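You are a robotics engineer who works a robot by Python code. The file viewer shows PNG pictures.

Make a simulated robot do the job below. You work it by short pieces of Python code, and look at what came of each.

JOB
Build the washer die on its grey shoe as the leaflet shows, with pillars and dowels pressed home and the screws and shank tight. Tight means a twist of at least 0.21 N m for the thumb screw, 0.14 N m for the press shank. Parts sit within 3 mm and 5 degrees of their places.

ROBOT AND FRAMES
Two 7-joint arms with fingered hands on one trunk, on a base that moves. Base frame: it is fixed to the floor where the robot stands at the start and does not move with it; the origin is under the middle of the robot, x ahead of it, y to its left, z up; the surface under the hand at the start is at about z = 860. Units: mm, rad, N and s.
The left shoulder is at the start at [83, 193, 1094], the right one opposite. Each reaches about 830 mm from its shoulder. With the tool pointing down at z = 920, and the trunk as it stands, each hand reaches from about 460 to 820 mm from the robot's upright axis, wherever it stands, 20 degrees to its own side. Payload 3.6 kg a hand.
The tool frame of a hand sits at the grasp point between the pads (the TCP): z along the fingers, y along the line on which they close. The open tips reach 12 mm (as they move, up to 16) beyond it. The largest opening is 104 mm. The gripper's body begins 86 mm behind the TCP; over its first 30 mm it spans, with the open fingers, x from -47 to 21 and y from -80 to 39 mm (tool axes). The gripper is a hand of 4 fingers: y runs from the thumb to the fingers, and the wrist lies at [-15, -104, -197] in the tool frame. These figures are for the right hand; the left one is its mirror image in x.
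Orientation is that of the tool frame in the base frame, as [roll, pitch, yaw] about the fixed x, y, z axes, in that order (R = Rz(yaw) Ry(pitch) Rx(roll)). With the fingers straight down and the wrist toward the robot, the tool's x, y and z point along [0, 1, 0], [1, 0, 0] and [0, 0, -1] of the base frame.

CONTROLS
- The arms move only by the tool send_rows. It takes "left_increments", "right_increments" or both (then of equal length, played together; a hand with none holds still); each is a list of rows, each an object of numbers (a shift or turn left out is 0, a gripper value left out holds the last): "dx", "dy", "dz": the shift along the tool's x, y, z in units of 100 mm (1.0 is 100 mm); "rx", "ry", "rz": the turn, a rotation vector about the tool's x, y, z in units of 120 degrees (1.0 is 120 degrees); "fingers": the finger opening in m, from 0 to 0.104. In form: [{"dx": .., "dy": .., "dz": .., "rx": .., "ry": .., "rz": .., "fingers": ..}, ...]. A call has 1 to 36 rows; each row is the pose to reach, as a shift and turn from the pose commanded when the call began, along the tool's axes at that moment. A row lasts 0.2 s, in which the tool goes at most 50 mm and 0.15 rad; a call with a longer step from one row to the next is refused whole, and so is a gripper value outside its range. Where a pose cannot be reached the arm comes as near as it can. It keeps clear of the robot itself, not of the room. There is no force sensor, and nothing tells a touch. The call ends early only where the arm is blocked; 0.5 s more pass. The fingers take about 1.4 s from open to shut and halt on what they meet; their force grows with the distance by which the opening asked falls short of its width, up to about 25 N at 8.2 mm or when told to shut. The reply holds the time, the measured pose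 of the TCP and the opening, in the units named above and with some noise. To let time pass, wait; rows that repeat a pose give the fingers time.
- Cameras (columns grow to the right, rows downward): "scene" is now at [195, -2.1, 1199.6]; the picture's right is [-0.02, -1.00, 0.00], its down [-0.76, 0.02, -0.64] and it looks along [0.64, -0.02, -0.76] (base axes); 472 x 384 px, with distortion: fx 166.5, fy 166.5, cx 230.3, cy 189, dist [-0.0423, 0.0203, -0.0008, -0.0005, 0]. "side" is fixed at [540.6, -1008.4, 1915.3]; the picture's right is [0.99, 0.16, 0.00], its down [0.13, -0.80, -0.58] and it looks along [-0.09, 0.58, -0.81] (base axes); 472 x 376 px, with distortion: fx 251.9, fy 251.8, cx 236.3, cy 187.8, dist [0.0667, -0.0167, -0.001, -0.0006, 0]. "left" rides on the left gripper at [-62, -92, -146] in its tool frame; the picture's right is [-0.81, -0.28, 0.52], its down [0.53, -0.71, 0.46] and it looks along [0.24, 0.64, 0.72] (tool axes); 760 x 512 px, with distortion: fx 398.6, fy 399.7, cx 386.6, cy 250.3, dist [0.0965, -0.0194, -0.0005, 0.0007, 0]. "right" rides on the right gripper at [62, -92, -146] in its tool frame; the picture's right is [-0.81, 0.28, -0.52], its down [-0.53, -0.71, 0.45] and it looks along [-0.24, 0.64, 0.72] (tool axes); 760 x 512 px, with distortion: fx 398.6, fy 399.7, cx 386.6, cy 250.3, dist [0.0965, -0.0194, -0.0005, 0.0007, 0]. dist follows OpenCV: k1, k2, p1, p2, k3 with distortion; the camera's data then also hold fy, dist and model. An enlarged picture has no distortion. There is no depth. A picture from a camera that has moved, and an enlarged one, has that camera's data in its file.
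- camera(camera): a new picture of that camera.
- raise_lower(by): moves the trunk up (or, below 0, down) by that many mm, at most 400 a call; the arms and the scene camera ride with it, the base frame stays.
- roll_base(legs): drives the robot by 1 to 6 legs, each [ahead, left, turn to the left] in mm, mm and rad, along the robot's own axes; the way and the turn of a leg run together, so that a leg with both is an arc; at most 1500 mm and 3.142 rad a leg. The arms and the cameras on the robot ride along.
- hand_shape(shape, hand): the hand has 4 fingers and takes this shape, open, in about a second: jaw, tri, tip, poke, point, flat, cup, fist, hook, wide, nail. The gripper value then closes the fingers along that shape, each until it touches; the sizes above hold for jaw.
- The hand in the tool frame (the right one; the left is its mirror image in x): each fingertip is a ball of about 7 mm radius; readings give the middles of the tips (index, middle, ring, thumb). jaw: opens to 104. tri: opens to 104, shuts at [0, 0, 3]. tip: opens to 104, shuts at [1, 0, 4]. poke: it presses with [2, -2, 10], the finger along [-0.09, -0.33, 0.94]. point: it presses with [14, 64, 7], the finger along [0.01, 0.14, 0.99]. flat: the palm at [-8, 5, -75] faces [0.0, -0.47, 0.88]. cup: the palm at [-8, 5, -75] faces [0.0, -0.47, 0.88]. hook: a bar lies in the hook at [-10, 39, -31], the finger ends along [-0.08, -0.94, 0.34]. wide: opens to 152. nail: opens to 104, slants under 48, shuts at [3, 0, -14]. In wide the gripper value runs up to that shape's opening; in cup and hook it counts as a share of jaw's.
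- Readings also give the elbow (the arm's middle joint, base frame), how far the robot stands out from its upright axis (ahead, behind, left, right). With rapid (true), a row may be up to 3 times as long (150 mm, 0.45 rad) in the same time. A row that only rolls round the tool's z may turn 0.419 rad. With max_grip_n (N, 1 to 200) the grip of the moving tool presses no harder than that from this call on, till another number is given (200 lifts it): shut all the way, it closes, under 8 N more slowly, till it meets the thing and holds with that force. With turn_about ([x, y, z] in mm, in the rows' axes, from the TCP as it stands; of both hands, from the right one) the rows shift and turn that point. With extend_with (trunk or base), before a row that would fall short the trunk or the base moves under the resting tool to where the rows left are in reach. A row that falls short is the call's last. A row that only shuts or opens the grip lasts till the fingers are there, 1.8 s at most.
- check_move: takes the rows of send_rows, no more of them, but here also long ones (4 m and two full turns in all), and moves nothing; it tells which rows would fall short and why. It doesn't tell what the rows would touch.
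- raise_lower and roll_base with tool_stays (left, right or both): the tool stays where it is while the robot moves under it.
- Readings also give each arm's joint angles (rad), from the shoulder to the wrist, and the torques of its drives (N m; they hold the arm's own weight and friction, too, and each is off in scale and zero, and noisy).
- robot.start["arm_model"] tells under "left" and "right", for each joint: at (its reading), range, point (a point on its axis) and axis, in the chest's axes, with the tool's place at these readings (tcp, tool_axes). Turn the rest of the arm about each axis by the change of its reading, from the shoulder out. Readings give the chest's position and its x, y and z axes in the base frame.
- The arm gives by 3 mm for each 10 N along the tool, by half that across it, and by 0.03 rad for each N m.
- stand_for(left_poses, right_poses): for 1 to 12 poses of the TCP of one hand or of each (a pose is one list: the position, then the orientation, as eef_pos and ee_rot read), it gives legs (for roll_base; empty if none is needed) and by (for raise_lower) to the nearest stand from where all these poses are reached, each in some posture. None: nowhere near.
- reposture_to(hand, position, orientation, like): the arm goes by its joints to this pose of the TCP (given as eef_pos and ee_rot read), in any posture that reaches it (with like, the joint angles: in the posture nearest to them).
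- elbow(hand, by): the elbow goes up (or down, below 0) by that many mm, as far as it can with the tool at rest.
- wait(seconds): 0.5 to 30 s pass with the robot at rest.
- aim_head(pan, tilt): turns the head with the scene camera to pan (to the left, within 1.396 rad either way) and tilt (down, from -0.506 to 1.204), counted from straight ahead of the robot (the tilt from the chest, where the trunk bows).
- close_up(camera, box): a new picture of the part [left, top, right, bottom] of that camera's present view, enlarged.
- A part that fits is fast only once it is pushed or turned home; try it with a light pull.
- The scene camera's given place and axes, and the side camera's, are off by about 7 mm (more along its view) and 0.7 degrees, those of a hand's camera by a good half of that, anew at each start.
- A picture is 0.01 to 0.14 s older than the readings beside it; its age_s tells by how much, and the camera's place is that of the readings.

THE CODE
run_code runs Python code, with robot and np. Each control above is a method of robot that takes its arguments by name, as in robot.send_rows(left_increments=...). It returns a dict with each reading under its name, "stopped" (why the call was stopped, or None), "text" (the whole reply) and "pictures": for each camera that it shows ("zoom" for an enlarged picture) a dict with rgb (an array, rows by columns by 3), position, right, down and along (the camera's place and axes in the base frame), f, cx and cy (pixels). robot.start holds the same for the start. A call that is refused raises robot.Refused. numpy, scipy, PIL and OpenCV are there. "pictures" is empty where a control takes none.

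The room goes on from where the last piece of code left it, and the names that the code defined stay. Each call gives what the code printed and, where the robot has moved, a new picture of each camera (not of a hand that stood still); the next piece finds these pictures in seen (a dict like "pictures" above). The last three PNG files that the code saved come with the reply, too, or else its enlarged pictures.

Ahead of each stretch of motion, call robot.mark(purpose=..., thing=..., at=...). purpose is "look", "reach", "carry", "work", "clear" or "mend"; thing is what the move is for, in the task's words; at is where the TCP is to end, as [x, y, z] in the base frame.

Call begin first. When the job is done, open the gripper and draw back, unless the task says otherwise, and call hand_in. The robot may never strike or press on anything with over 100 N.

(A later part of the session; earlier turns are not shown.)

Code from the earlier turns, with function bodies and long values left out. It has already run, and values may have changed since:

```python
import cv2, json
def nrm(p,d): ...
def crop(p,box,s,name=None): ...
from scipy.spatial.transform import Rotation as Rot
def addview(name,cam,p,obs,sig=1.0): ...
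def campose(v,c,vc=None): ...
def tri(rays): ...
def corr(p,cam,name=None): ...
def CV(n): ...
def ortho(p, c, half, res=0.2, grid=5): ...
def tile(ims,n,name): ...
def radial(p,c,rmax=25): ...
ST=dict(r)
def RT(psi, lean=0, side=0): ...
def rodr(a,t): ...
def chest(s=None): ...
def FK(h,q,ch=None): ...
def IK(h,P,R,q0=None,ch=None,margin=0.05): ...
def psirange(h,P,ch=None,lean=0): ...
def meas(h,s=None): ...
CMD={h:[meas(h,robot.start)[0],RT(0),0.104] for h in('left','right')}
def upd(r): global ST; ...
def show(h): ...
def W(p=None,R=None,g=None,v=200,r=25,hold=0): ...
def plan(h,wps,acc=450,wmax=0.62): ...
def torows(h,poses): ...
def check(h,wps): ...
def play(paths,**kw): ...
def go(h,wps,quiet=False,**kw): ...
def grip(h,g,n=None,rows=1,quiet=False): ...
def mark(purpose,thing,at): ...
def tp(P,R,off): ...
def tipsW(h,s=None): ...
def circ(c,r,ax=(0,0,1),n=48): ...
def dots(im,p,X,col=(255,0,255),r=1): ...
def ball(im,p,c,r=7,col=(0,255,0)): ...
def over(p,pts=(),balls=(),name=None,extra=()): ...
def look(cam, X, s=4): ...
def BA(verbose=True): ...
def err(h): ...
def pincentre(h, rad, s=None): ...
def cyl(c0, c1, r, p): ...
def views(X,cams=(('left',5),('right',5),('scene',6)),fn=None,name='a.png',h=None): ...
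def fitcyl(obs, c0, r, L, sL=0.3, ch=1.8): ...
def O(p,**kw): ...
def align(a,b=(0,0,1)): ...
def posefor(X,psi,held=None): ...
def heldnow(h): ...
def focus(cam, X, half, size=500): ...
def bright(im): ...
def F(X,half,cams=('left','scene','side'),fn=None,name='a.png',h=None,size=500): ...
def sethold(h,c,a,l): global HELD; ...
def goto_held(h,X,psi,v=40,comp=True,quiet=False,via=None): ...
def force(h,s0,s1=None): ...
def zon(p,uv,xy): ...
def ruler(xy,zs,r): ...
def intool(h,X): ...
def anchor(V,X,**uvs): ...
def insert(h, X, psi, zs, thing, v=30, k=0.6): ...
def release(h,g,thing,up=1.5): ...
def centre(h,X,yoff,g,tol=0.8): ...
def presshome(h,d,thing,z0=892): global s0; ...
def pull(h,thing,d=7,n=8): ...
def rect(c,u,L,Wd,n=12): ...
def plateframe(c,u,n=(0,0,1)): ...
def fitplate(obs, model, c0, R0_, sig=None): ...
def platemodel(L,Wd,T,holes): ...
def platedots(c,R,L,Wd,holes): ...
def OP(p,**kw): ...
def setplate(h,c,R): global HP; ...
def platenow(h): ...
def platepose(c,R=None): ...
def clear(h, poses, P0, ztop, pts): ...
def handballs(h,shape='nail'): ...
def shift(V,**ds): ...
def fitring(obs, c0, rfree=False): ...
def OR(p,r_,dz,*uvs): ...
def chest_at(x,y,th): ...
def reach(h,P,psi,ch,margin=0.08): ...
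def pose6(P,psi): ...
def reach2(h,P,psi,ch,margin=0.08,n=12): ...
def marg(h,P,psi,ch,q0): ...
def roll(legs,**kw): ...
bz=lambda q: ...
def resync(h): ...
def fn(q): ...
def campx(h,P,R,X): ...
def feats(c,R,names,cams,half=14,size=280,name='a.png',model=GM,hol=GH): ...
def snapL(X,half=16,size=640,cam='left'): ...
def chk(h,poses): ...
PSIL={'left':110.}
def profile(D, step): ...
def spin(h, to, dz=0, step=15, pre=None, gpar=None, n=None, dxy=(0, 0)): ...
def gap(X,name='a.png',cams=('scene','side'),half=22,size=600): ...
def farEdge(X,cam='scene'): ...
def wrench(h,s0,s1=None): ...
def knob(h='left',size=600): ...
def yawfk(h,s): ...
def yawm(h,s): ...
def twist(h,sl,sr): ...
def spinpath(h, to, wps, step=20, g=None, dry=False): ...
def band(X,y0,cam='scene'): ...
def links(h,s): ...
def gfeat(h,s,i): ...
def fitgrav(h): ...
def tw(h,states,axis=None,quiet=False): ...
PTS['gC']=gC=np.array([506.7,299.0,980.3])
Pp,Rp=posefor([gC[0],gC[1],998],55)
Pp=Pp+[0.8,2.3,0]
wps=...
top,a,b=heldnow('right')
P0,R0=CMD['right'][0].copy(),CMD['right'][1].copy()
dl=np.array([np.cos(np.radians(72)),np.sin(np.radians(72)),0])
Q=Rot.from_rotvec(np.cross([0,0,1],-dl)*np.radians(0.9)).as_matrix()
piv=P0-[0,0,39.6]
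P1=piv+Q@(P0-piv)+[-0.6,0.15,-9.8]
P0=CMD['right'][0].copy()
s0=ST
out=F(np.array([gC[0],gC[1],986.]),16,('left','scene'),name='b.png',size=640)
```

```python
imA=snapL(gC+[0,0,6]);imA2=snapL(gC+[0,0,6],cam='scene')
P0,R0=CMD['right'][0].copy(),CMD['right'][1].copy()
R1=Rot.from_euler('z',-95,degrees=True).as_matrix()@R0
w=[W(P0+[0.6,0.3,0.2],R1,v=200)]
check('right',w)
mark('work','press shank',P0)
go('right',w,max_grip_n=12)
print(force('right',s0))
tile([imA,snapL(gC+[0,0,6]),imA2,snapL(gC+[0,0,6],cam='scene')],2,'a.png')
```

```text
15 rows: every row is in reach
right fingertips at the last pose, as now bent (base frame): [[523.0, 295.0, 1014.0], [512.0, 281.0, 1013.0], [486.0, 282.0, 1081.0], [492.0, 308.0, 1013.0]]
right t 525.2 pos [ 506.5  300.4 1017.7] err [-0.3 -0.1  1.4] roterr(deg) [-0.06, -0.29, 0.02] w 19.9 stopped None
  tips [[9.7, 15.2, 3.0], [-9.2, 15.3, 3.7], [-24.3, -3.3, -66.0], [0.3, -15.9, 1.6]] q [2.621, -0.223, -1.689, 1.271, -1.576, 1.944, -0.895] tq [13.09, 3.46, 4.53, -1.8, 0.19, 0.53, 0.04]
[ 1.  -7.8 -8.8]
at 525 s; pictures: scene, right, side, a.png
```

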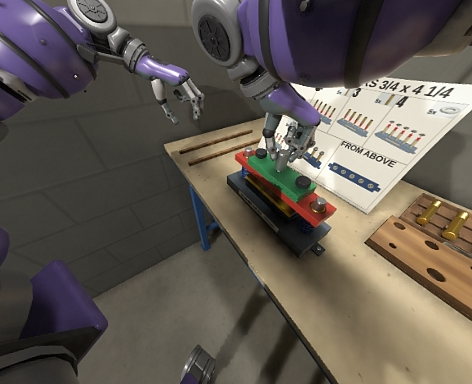

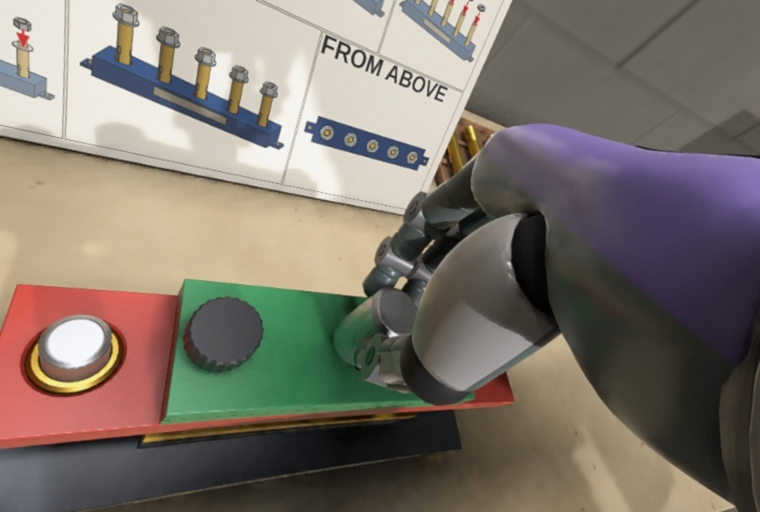

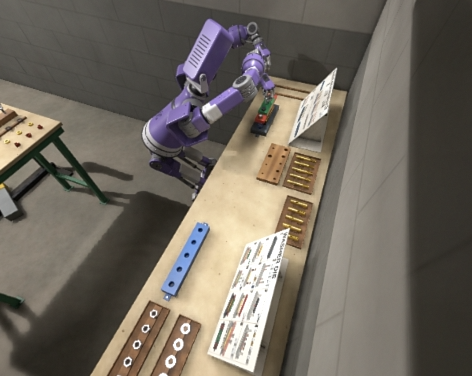

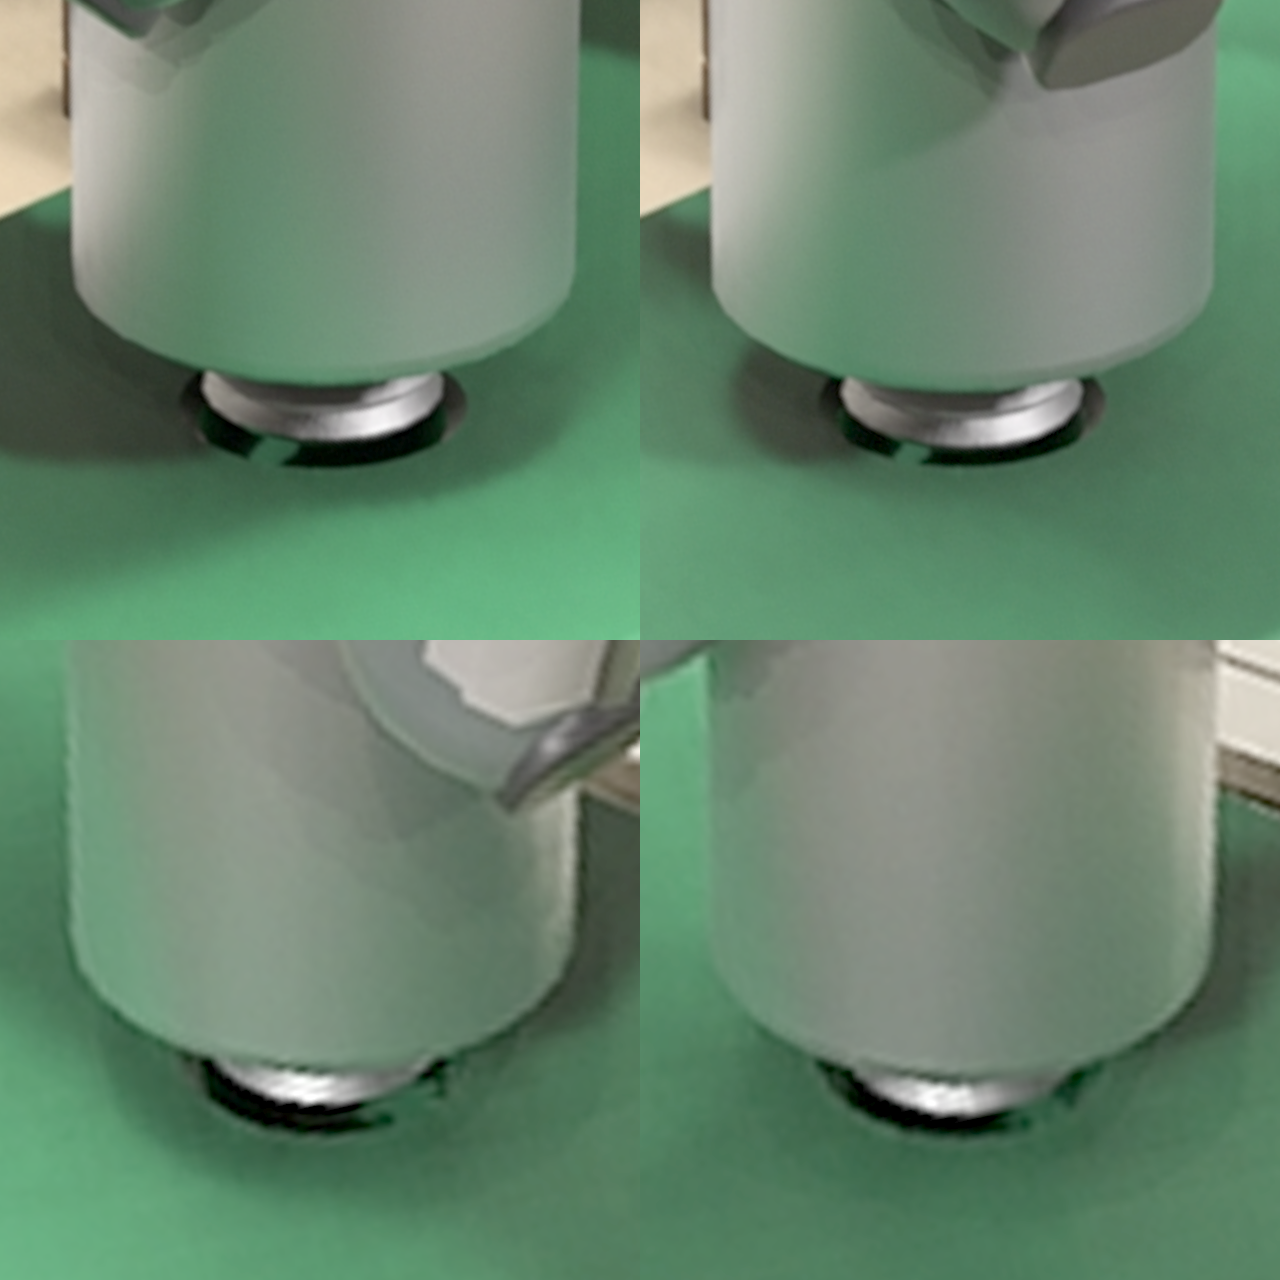

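```python
P0,R0=CMD['right'][0].copy(),CMD['right'][1]
mark('clear','press shank',P0+[0,0,3])
play({'right':[(P0+[0,0,1.5],R0,0.030),(P0+[0,0,2.5],R0,0.038)]});show('right')
out=F(np.array([gC[0],gC[1],1003.]),36,('left','scene','right'),name='a.png',size=600)
```

```text
right t 526.1 pos [ 504.6  299.3 1018.4] err [-2.2 -1.2 -0.4] roterr(deg) [-0.04, -0.08, 0.07] w 25.6 stopped None
  tips [[8.9, 19.0, 4.1], [-8.7, 20.1, 3.3], [-24.8, -5.7, -65.6], [-0.4, -19.3, 3.2]] q [2.621, -0.223, -1.689, 1.272, -1.574, 1.946, -0.895] tq [14.54, 4.61, 5.52, -2.6, -0.57, 0.31, 0.15]
at 526 s; pictures: scene, right, side, a.png
```

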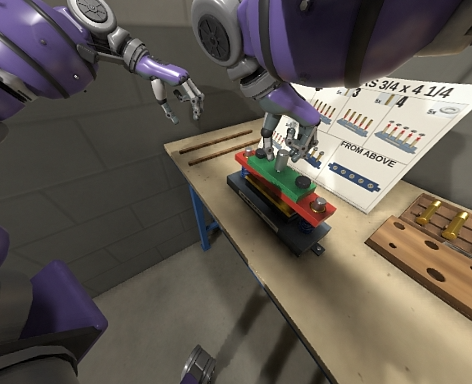

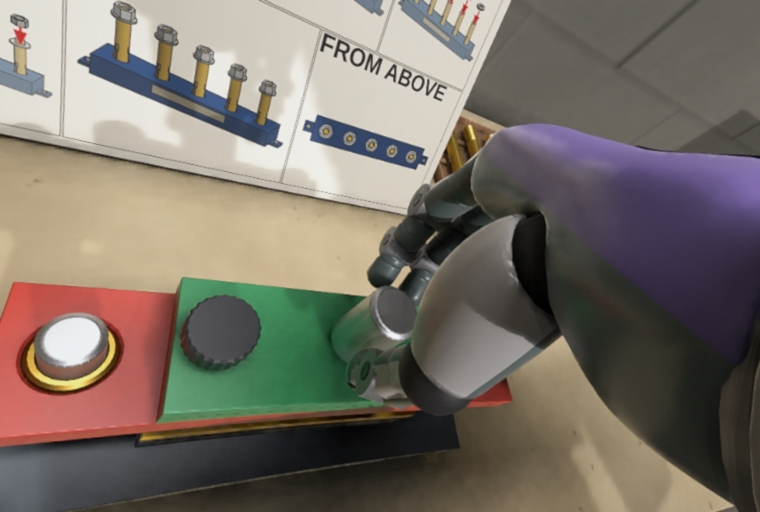

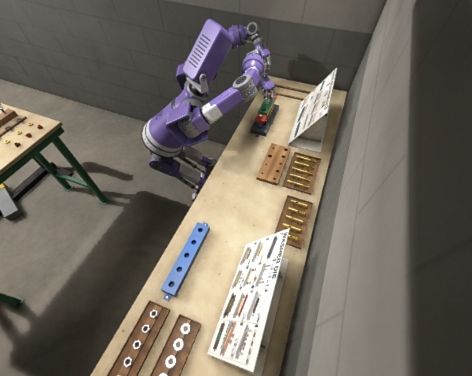

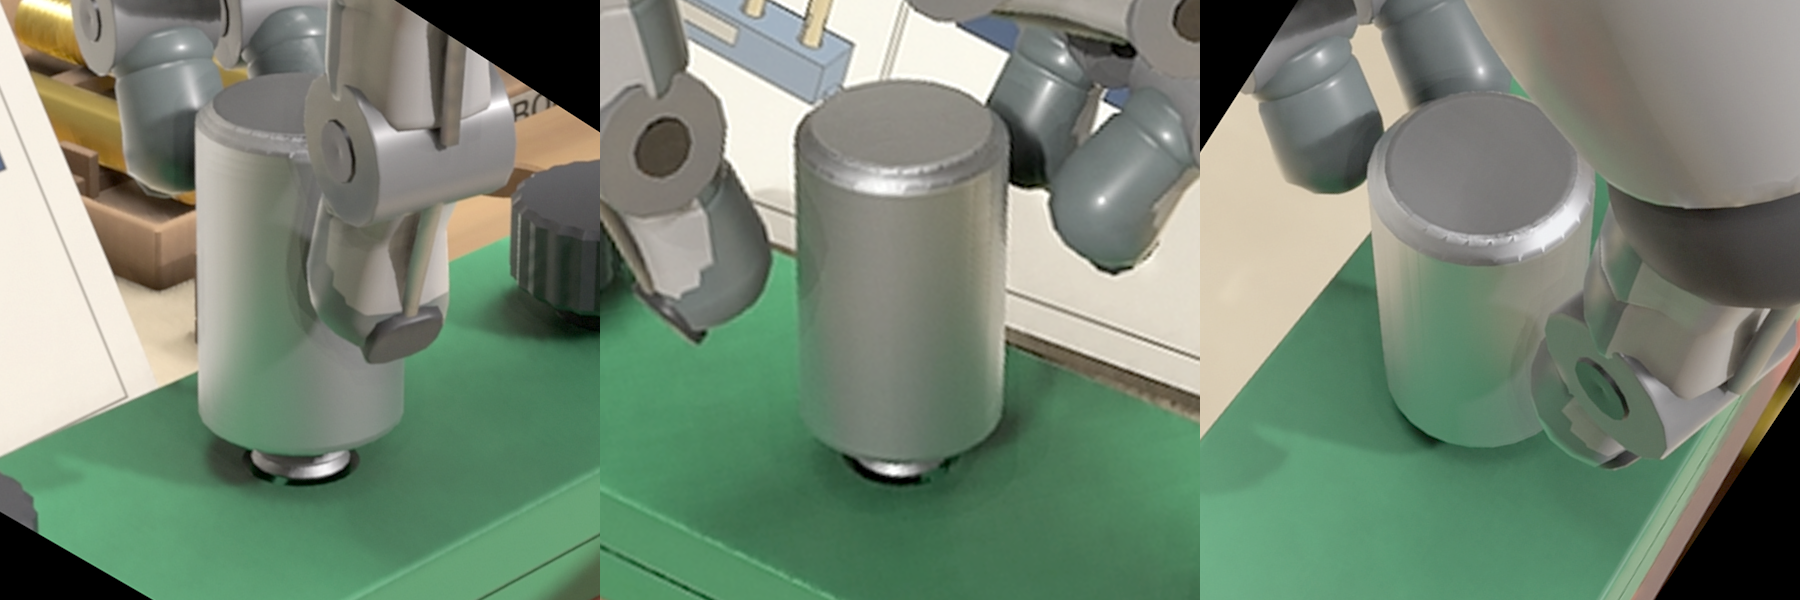

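```python
P0=CMD['right'][0].copy();restR=np.array([530,-60,1060.])
wr=[W(P0+[0.8,0.5,45],g=0.046,v=110,r=18),W((520,130,1070),RT(-22),v=220,r=60),W(restR,RT(-10),v=220)]
check('right',wr)
mark('clear','press shank',restR)
go('right',wr)
tS=np.array([gC[0]-0.6,gC[1]+0.4,1018.5])
wl=[W((482,420,1065),RT(30),g=0.040,v=200,r=50),W((tS[0],tS[1],1056),RT(104),v=200,r=14),W(tS,RT(110),v=80)]
check('left',wl)
mark('reach','press shank',tS)
play({'left':plan('left',wl,wmax=0.68)});show('left');PSIL['left']=110.
out=F(np.array([gC[0],gC[1],1008.]),40,('left','scene','side'),name='a.png',size=600,h='left',fn=lambda q:[circ(gC+[0,0,46],11)])
imS=snapL(gC+[0,0,6],cam='scene');tile([imS],1,'b.png')
```

```text
12 rows: every row is in reach
right fingertips at the last pose, as now bent (base frame): [[554.0, -58.0, 1057.0], [551.0, -75.0, 1057.0], [520.0, -86.0, 1124.0], [504.0, -58.0, 1058.0]]
right t 529.1 pos [ 528.9  -61.2 1061.3] err [-1.1 -1.2  1.3] roterr(deg) [0.09, -0.17, 0.16] w 45.3 stopped None
  tips [[8.8, 30.6, 3.5], [-8.9, 29.2, 4.1], [-24.3, -6.8, -56.2], [0.1, -31.0, 2.9]] q [2.731, 1.14, -1.576, 2.234, -1.703, 1.735, -1.768] tq [9.76, -3.76, 5.79, -2.74, -0.83, -0.13, 0.07]
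26 rows: every row is in reach
left fingertips at the last pose, as now bent (base frame): [[505.0, 328.0, 1014.0], [489.0, 322.0, 1014.0], [486.0, 284.0, 1073.0], [517.0, 272.0, 1015.0]]
left t 534.3 pos [ 507.2  298.8 1019.1] err [ 1.1 -0.6  0.6] roterr(deg) [0.25, 0.09, 0.14] w 39.5 stopped None
  tips [[-7.6, 27.4, 3.5], [9.8, 27.4, 3.6], [24.8, -7.1, -54.3], [-0.9, -27.2, 2.4]] q [2.775, 0.267, -2.023, 1.552, 1.979, -1.981, 2.798] tq [14.62, 1.56, 4.91, -2.49, -0.45, -0.52, -0.16]
at 534 s; pictures: scene, right, left, side, a.png, b.png
```

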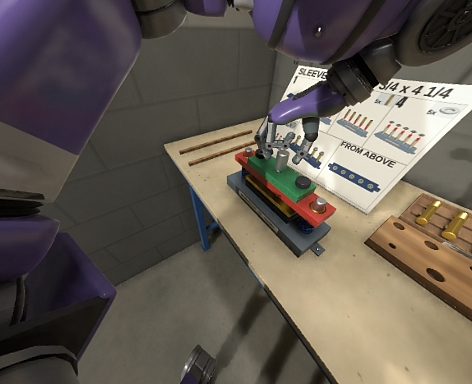

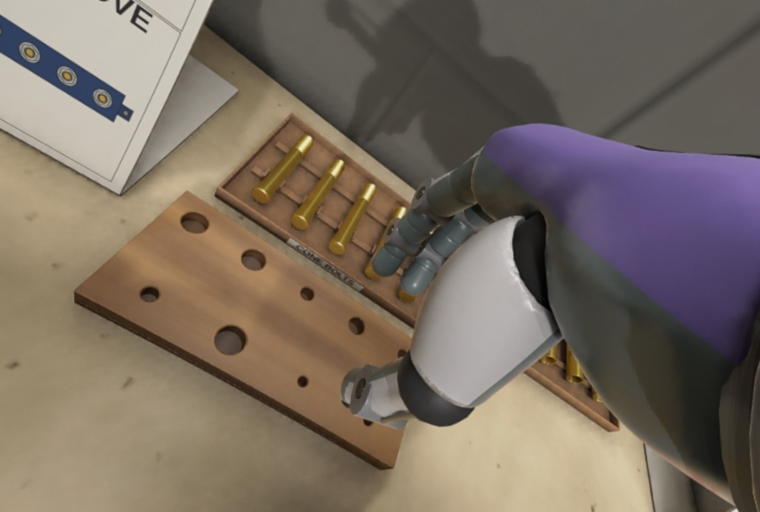

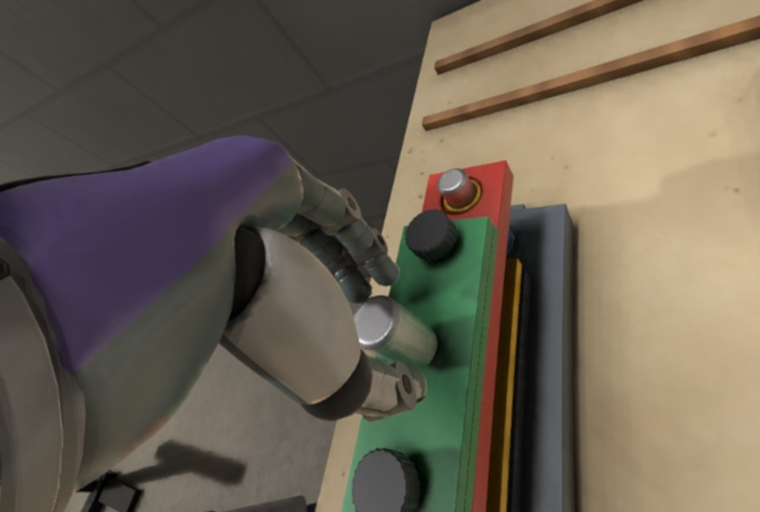

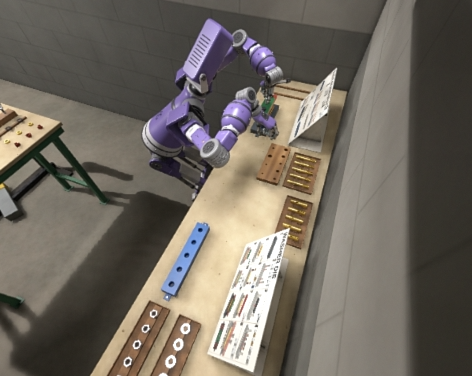

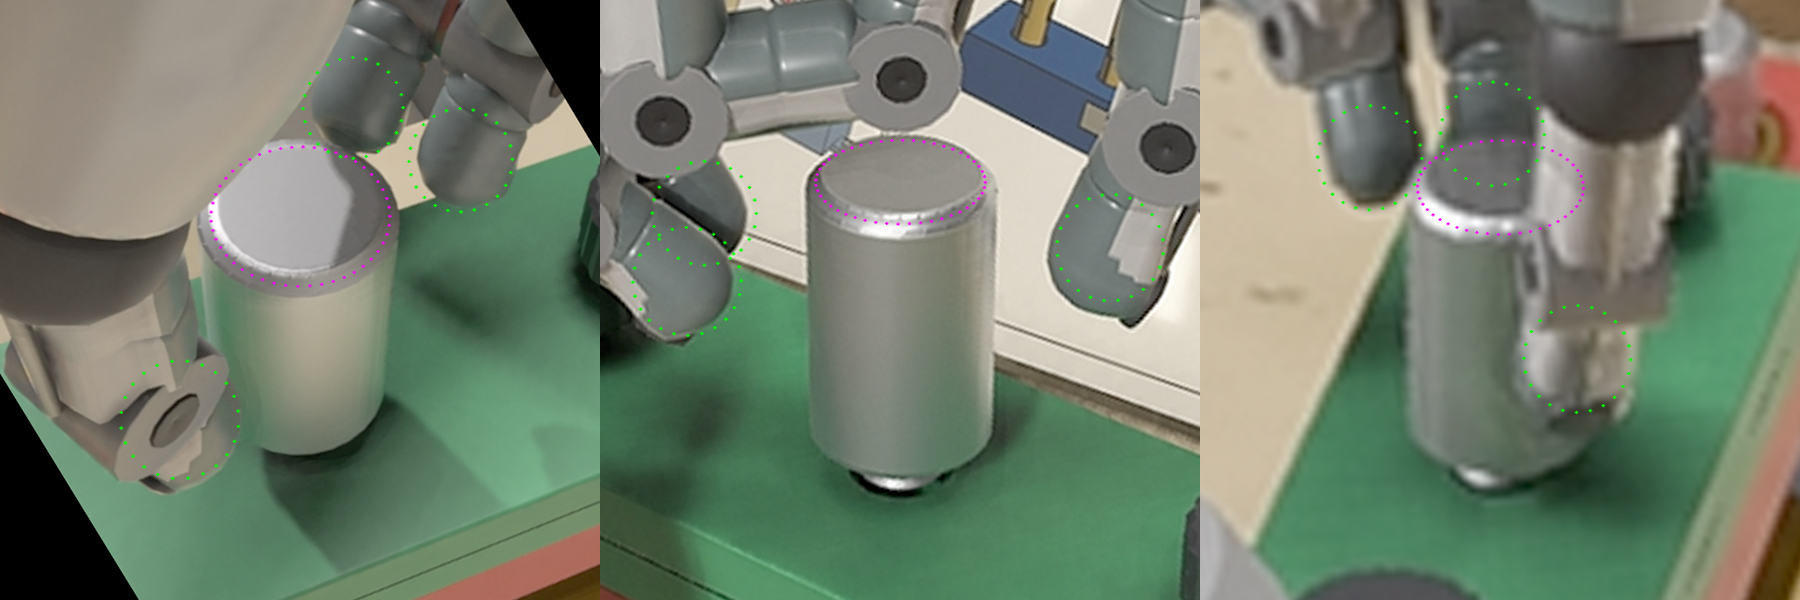

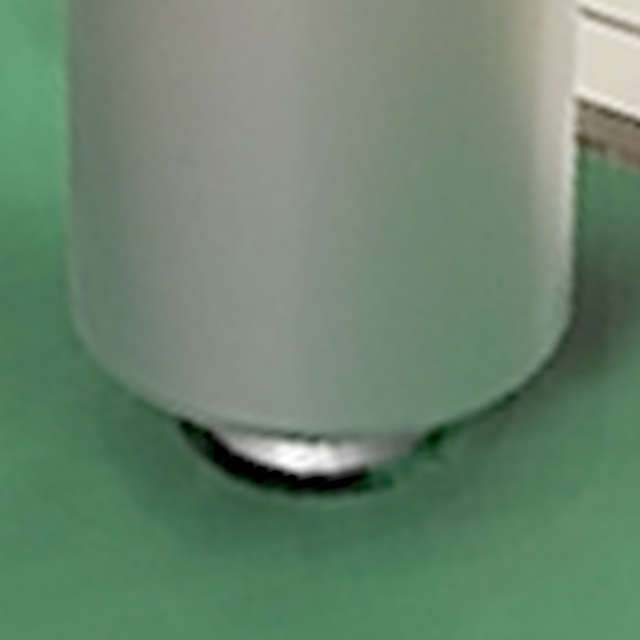

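```python
XS=gC+[0,0,30]
yS=[band(XS,340)];print(yS);ims=[snapL(XS+[0,0,10],20,cam='scene')]
for i in range(3):
    mark('work','press shank',[gC[0],gC[1],CMD['left'][0][2]-0.95])
    spin('left',-82,dz=-0.95,pre=0.008,n=9);show('left');tw('left',ST,gC)
    mark('reach','press shank',CMD['left'][0])
    spin('left',110,pre=0.039,step=21)
    yS.append(band(XS,yS[-1]+10));print(np.round(yS,1))
    if yS[-1]-yS[-2]<4: break
show('left')
tile(ims+[snapL(XS+[0,0,10],20,cam='scene'),snapL(gC+[0,0,6],cam='scene')],3,'a.png')
```

```text
[335.34922607129977]
left t 538.5 pos [ 507.8  298.4 1017. ] err [ 1.7 -1.  -0.5] roterr(deg) [-0.1, 0.04, 0.25] w 20.3 stopped None
  tips [[-8.9, 15.9, 4.2], [9.2, 15.5, 3.3], [25.0, -4.4, -65.2], [-0.4, -17.1, 3.2]] q [2.342, 0.848, -1.44, 1.665, 2.168, -1.353, -0.752] tq [13.88, -1.59, 6.59, -0.89, 0.36, 0.5, -0.14]
t 538.5 psi -82 w 20.3 F [0.6, 0.2, 0.0] M [0.07, -0.04, 0.09] twist 0.09 +- 0.07 thumb [-0.4, -17.1, 3.2]
[335.3 347.3]
left t 546.7 pos [ 506.9  299.8 1015.8] err [ 0.8  0.4 -0.8] roterr(deg) [-0.25, -0.09, 0.08] w 20.4 stopped None
  tips [[-8.0, 15.9, 4.1], [9.0, 15.5, 2.8], [25.5, -5.5, -65.4], [-0.3, -17.1, 2.7]] q [2.358, 0.85, -1.457, 1.662, 2.182, -1.347, -0.763] tq [13.33, -1.82, 6.83, -1.13, 0.41, 0.6, -0.13]
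t 546.7 psi -82 w 20.4 F [0.9, 0.4, 0.3] M [-0.03, -0.07, 0.08] twist 0.09 +- 0.07 thumb [-0.3, -17.1, 2.7]
[335.3 347.3 360.8]
left t 554.9 pos [ 507.4  299.  1015.5] err [ 1.3 -0.4 -0.1] roterr(deg) [-0.17, 0.15, 0.02] w 18.7 stopped None
  tips [[-9.5, 15.5, 4.1], [9.2, 15.9, 3.7], [24.2, -3.7, -66.0], [0.2, -16.5, 1.7]] q [2.354, 0.848, -1.456, 1.662, 2.178, -1.347, -0.757] tq [14.4, 0.02, 6.1, -0.46, 0.31, -0.04, -0.04]
t 554.9 psi -82 w 18.7 F [-1.6, -2.5, -0.3] M [0.05, 0.07, -0.06] twist -0.07 +- 0.07 thumb [0.2, -16.5, 1.7]
[335.3 347.3 360.8 373. ]
left t 558.5 pos [ 507.5  299.6 1015.1] err [ 1.4  0.2 -0.5] roterr(deg) [0.09, 0.03, 0.26] w 39.9 stopped None
  tips [[-9.7, 26.0, 3.5], [9.1, 26.7, 2.3], [25.1, -7.3, -55.8], [1.1, -26.8, 3.1]] q [2.791, 0.26, -2.051, 1.555, 1.997, -1.957, 2.796] tq [14.03, 0.95, 4.63, -2.55, -0.45, -0.71, -0.1]
at 559 s; pictures: scene, side, a.png
```

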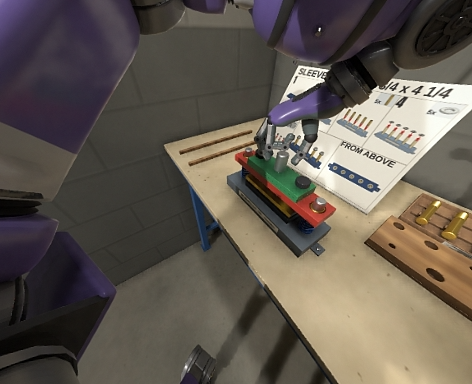

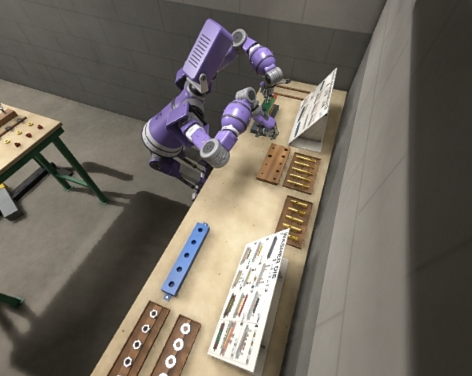

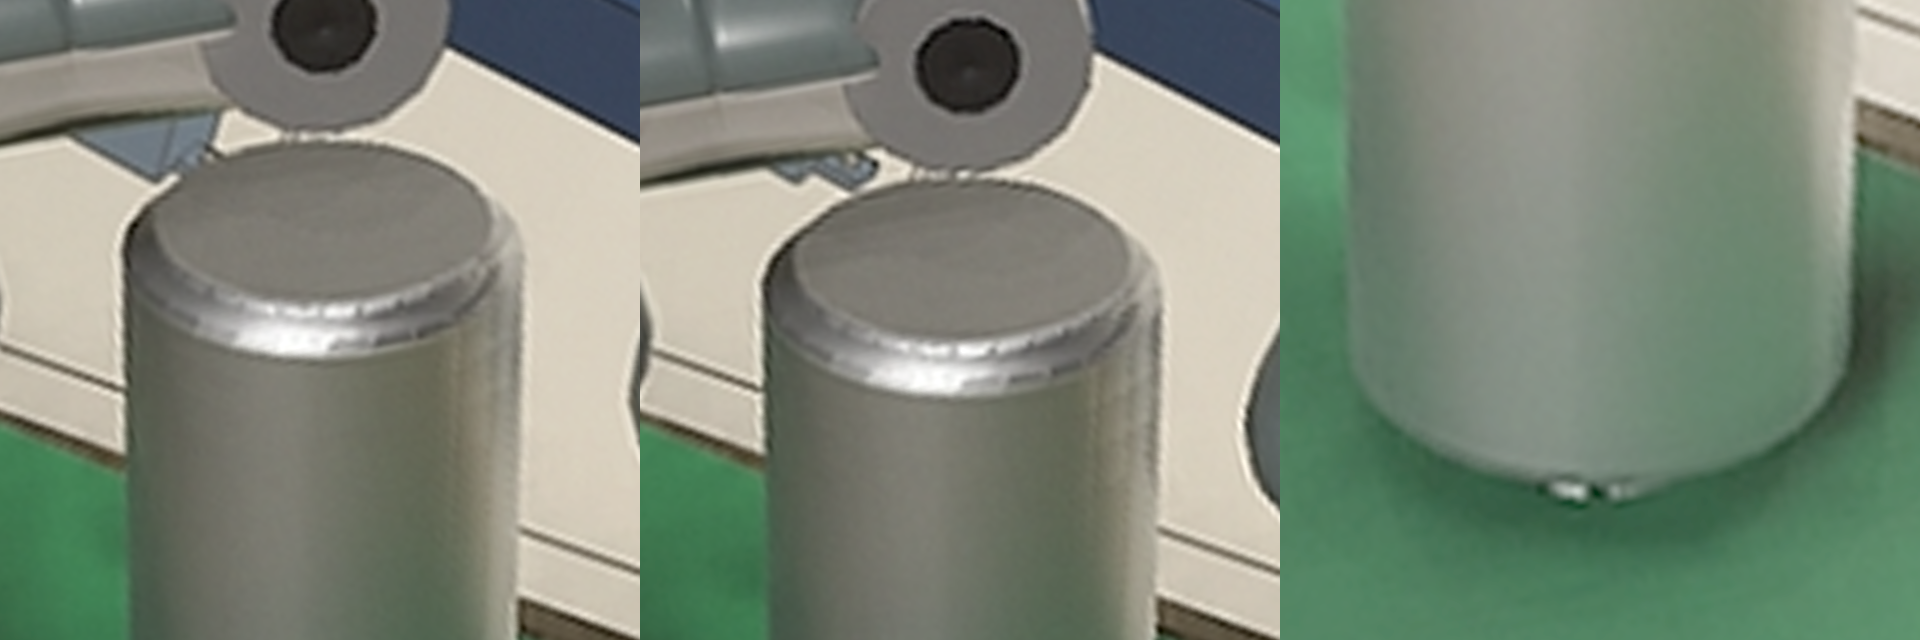

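```python
for i in range(3):
    mark('work','press shank',[gC[0],gC[1],CMD['left'][0][2]-0.95])
    spin('left',-82,dz=-0.95,pre=0.008,n=9);show('left');tw('left',ST,gC)
    mark('reach','press shank',CMD['left'][0])
    spin('left',110,pre=0.039,step=21)
    yS.append(band(XS,yS[-1]+10));print(np.round(yS,1))
    if yS[-1]-yS[-2]<8: break
show('left')
tile([snapL(XS+[0,0,10],20,cam='scene'),snapL(gC+[0,0,6],cam='scene'),snapL(gC+[0,0,6],cam='side')],3,'a.png')
```

```text
left t 562.9 pos [ 505.9  298.3 1015. ] err [-0.2 -1.1  0.3] roterr(deg) [-0.1, 0.04, 0.25] w 18.1 stopped None
  tips [[-9.2, 14.8, 3.8], [9.2, 15.7, 3.3], [25.3, -3.3, -64.4], [1.4, -16.8, 2.6]] q [2.311, 0.848, -1.41, 1.669, 2.147, -1.358, -0.747] tq [13.55, -0.29, 5.88, -1.23, -0.43, 0.25, -0.14]
t 562.9 psi -82 w 18.1 F [1.8, -2.0, 1.5] M [0.22, 0.02, -0.05] twist -0.05 +- 0.07 thumb [1.4, -16.8, 2.6]
[335.3 347.3 360.8 373.  386. ]
left t 571.3 pos [ 506.4  297.8 1014.4] err [ 0.3 -1.6  0.7] roterr(deg) [-0.26, -0.04, -0.04] w 19.2 stopped None
  tips [[-7.9, 15.9, 3.3], [8.9, 15.8, 3.0], [26.2, -3.8, -65.8], [-0.2, -17.1, 3.3]] q [2.323, 0.85, -1.415, 1.669, 2.155, -1.358, -0.75] tq [13.77, -0.97, 6.62, -1.13, 0.37, 0.31, -0.08]
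t 571.3 psi -82 w 19.2 F [0.1, -1.2, -0.2] M [-0.02, -0.07, 0.04] twist 0.04 +- 0.07 thumb [-0.2, -17.1, 3.3]
[335.3 347.3 360.8 373.  386.  403.7]
left t 579.7 pos [ 507.3  299.7 1013.5] err [1.2 0.3 0.7] roterr(deg) [-0.07, -0.13, -0.04] w 20.4 stopped None
  tips [[-9.3, 17.8, 4.0], [8.6, 16.8, 3.5], [25.5, -3.9, -65.3], [-0.5, -16.7, 2.7]] q [2.337, 0.853, -1.438, 1.67, 2.162, -1.349, -0.757] tq [13.84, -1.3, 6.37, -0.83, 0.24, 0.47, -0.06]
t 579.7 psi -82 w 20.4 F [0.5, -0.0, 0.4] M [0.12, -0.01, -0.04] twist -0.04 +- 0.07 thumb [-0.5, -16.7, 2.7]
[335.3 347.3 360.8 373.  386.  403.7 410.6]
left t 583.5 pos [ 508.   298.4 1011.8] err [ 1.9 -1.  -1. ] roterr(deg) [0.12, 0.1, 0.26] w 38.9 stopped None
  tips [[-9.9, 25.7, 4.0], [9.0, 25.9, 4.0], [24.5, -6.9, -55.6], [0.2, -27.6, 3.2]] q [2.796, 0.251, -2.07, 1.555, 2.004, -1.939, 2.791] tq [14.85, 0.17, 4.62, -3.22, -0.3, -0.53, -0.08]
at 584 s; pictures: scene, left, side, a.png
```

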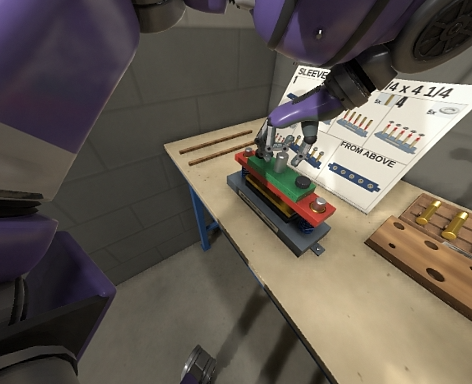

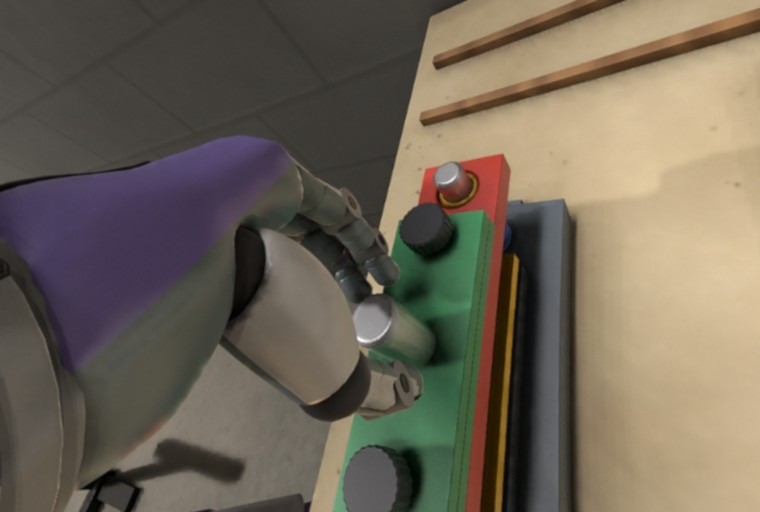

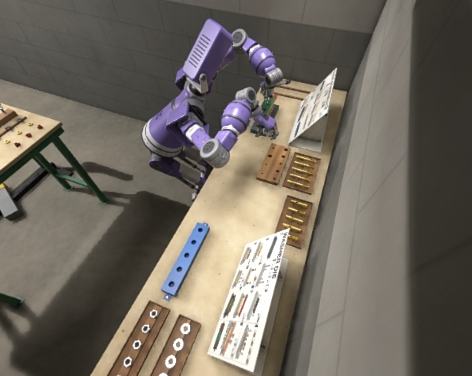

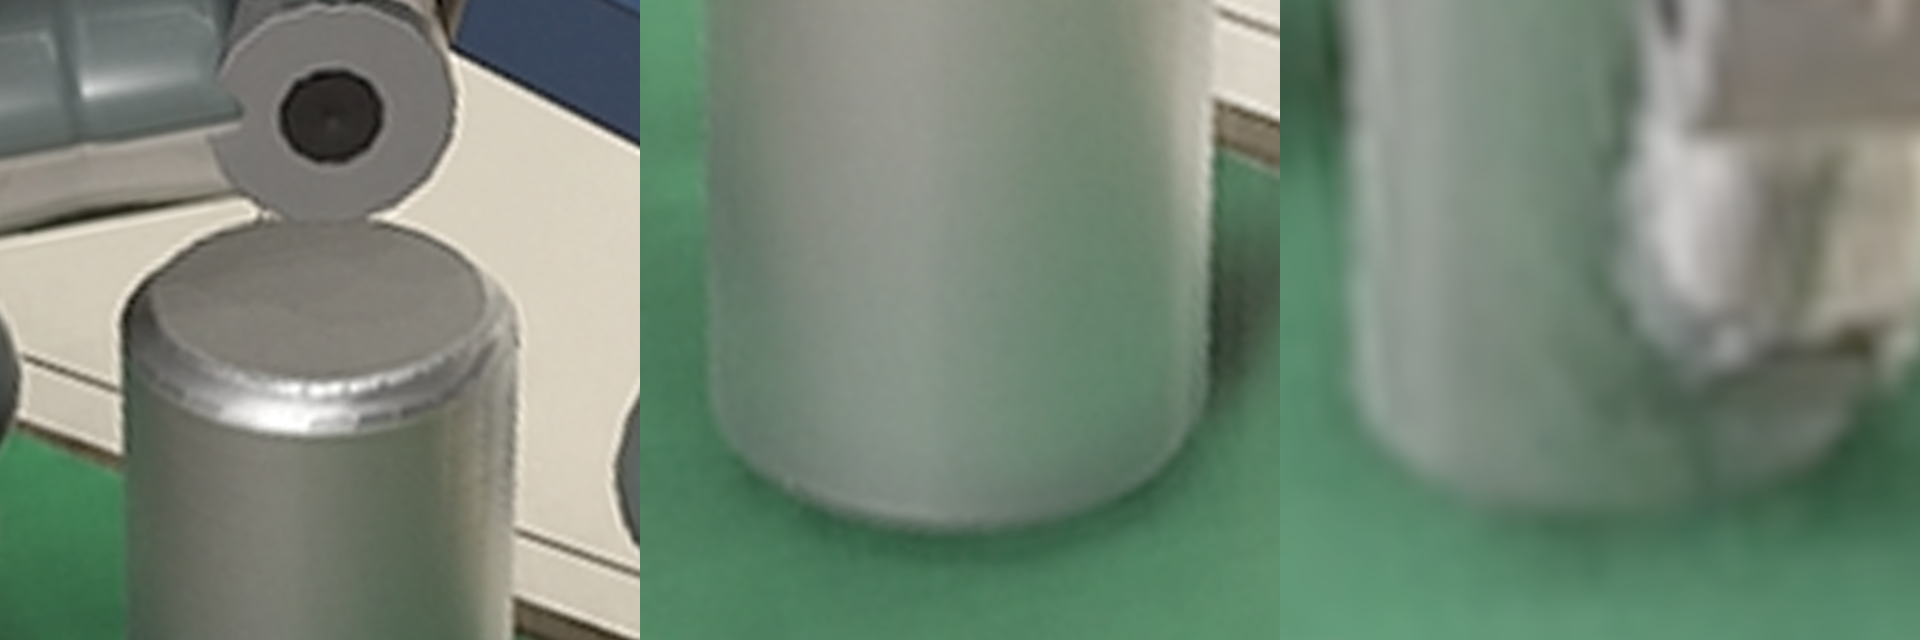

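```python
mark('work','press shank',[gC[0],gC[1],CMD['left'][0][2]-0.9])
spin('left',-30,dz=-0.65,pre=0.006,n=22,step=14);show('left');m=tw('left',ST,gC)
if m<0.2 and ST['left_fingertips'][3][0]>-3.5:
    spin('left',-82,dz=-0.25,step=10);show('left');m=tw('left',ST,gC)
tile([snapL(XS+[0,0,10],20,cam='scene'),snapL(gC+[0,0,6],cam='scene'),snapL(gC+[0,0,6],cam='side')],3,'a.png')
```

```text
left t 587.2 pos [ 506.3  298.6 1011.5] err [ 0.2 -0.8 -0.6] roterr(deg) [0.08, -0.09, 0.05] w 18.7 stopped None
  tips [[-7.4, 14.8, 3.0], [9.3, 14.7, 3.3], [25.0, -3.3, -65.1], [0.3, -16.0, 2.1]] q [2.506, 0.976, -1.59, 2.058, 1.613, -1.127, 0.445] tq [11.25, -0.57, 6.34, -2.86, -1.28, 0.21, -0.22]
t 587.2 psi -30 w 18.7 F [4.8, 0.4, 1.1] M [-0.06, -0.01, -0.03] twist -0.03 +- 0.07 thumb [0.3, -16.0, 2.1]
left t 589.0 pos [ 506.7  299.3 1011.5] err [ 0.6 -0.1 -0.4] roterr(deg) [-0.2, -0.03, 0.31] w 18.4 stopped None
  tips [[-7.4, 14.8, 3.0], [9.3, 14.7, 3.3], [25.0, -3.3, -65.1], [0.3, -16.0, 2.1]] q [2.321, 0.853, -1.421, 1.674, 2.152, -1.349, -0.749] tq [13.81, -1.07, 7.05, -1.33, -0.01, 0.83, -0.24]
t 589.0 psi -82 w 18.4 F [2.7, -0.1, -0.1] M [0.03, -0.01, 0.1] twist 0.10 +- 0.07 thumb [0.3, -16.0, 2.1]
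at 589 s; pictures: scene, left, side, a.png
```

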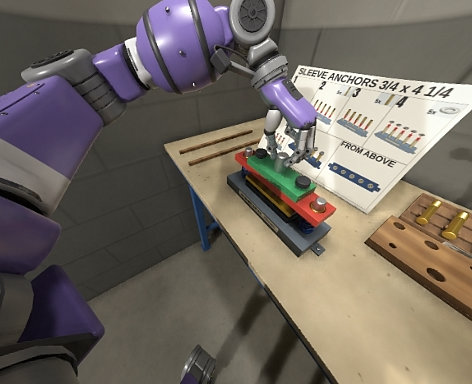

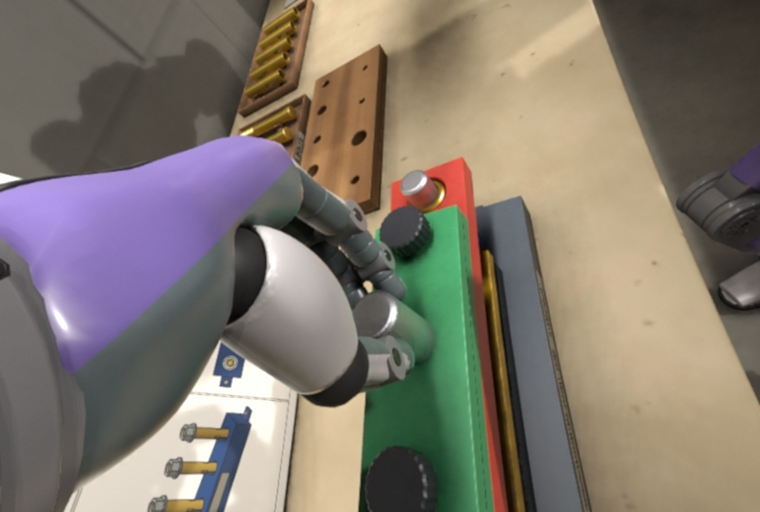

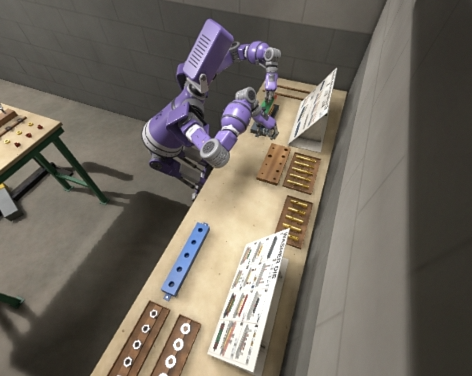

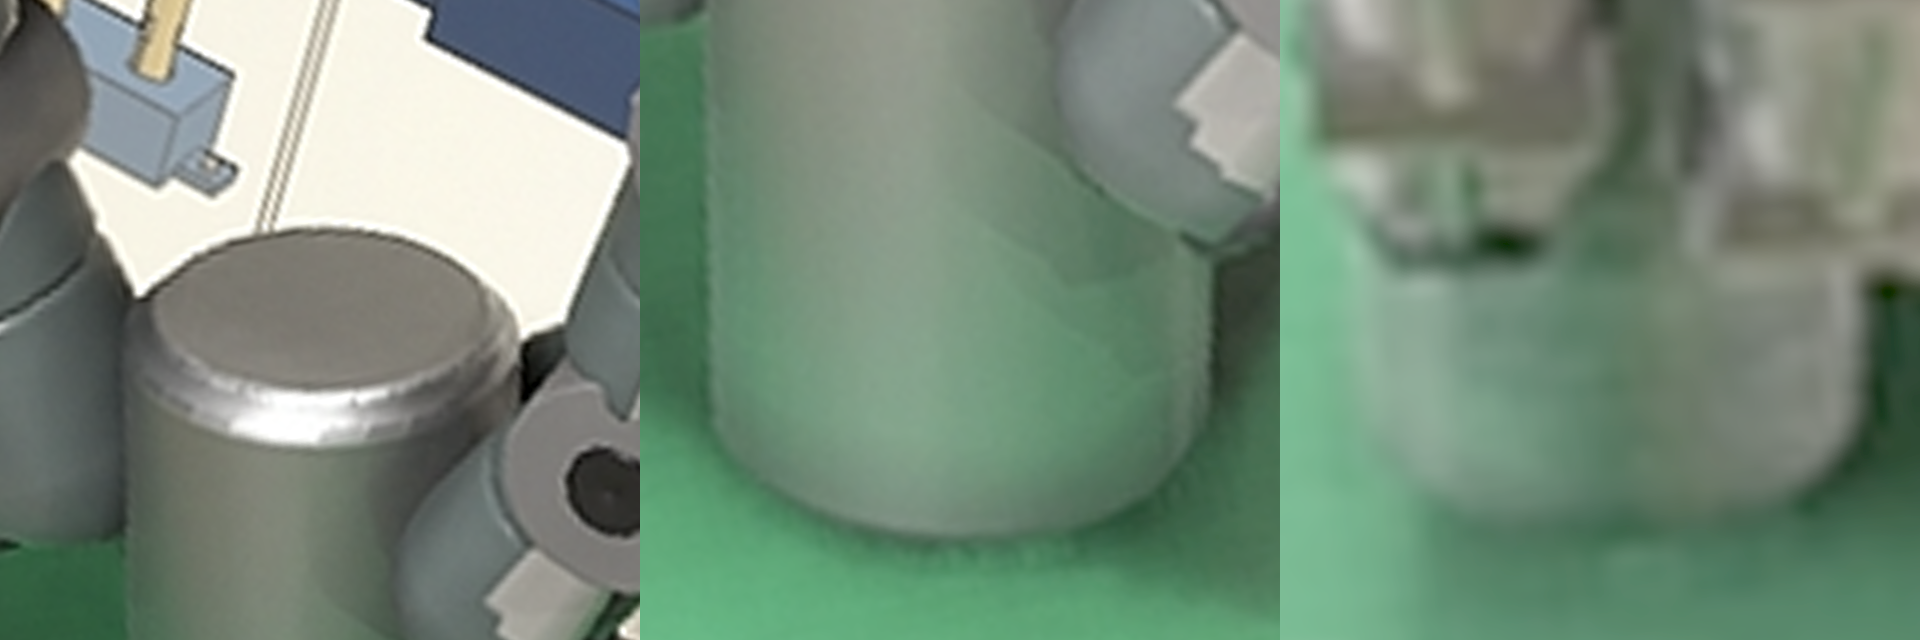

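```python
mark('reach','press shank',CMD['left'][0])
spin('left',20,pre=0.039,step=19,dz=-0.3)
mark('work','press shank',CMD['left'][0])
grip('left',0.006,25)
for to in (-12,-30,-48,-66):
    spin('left',to,step=8);m=tw('left',ST,gC);print('   yaw err %.2f'%(yawm('left',ST)-to),ST['left_fingertips'][:2])
    if m>0.3 or ST['left_fingertips'][3][0]<-3.2: break
show('left');SS=[ST]
tile([snapL(XS+[0,0,10],20,cam='scene'),snapL(gC+[0,0,6],cam='scene'),cv2.resize(knob(),(640,431))],3,'a.png')
```

```text
left t 593.1 pos [ 506.4  299.5 1011.7] err [0.3 0.1 0.1] roterr(deg) [0.0, 0.16, 0.07] w 17.4 stopped None
  tips [[-10.0, 15.2, 3.7], [9.5, 14.1, 3.3], [24.8, -7.0, -60.8], [0.5, -16.6, 2.2]] q [2.651, 0.766, -1.71, 2.15, 1.34, -1.534, 1.545] tq [12.68, -2.75, 6.43, -2.46, -1.02, 0.38, -0.08]
t 594.8 psi -11 w 16.8 F [-4.1, 3.0, 0.7] M [0.11, -0.13, 0.22] twist 0.22 +- 0.07 thumb [-4.9, -15.3, 1.8]
   yaw err 0.61 [[-8.0, 15.6, 3.7], [9.8, 13.0, 2.3]]
left t 594.8 pos [ 506.1  300.5 1011.5] err [ 0.   1.1 -0.1] roterr(deg) [0.4, -0.05, 0.61] w 16.8 stopped None
  tips [[-8.0, 15.6, 3.7], [9.8, 13.0, 2.3], [25.7, -5.0, -65.3], [-4.9, -15.3, 1.8]] q [2.567, 0.932, -1.646, 2.136, 1.426, -1.236, 0.894] tq [11.12, -3.41, 6.91, -1.19, -0.19, 1.62, -0.01]
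at 595 s; pictures: scene, left, side, a.png
```

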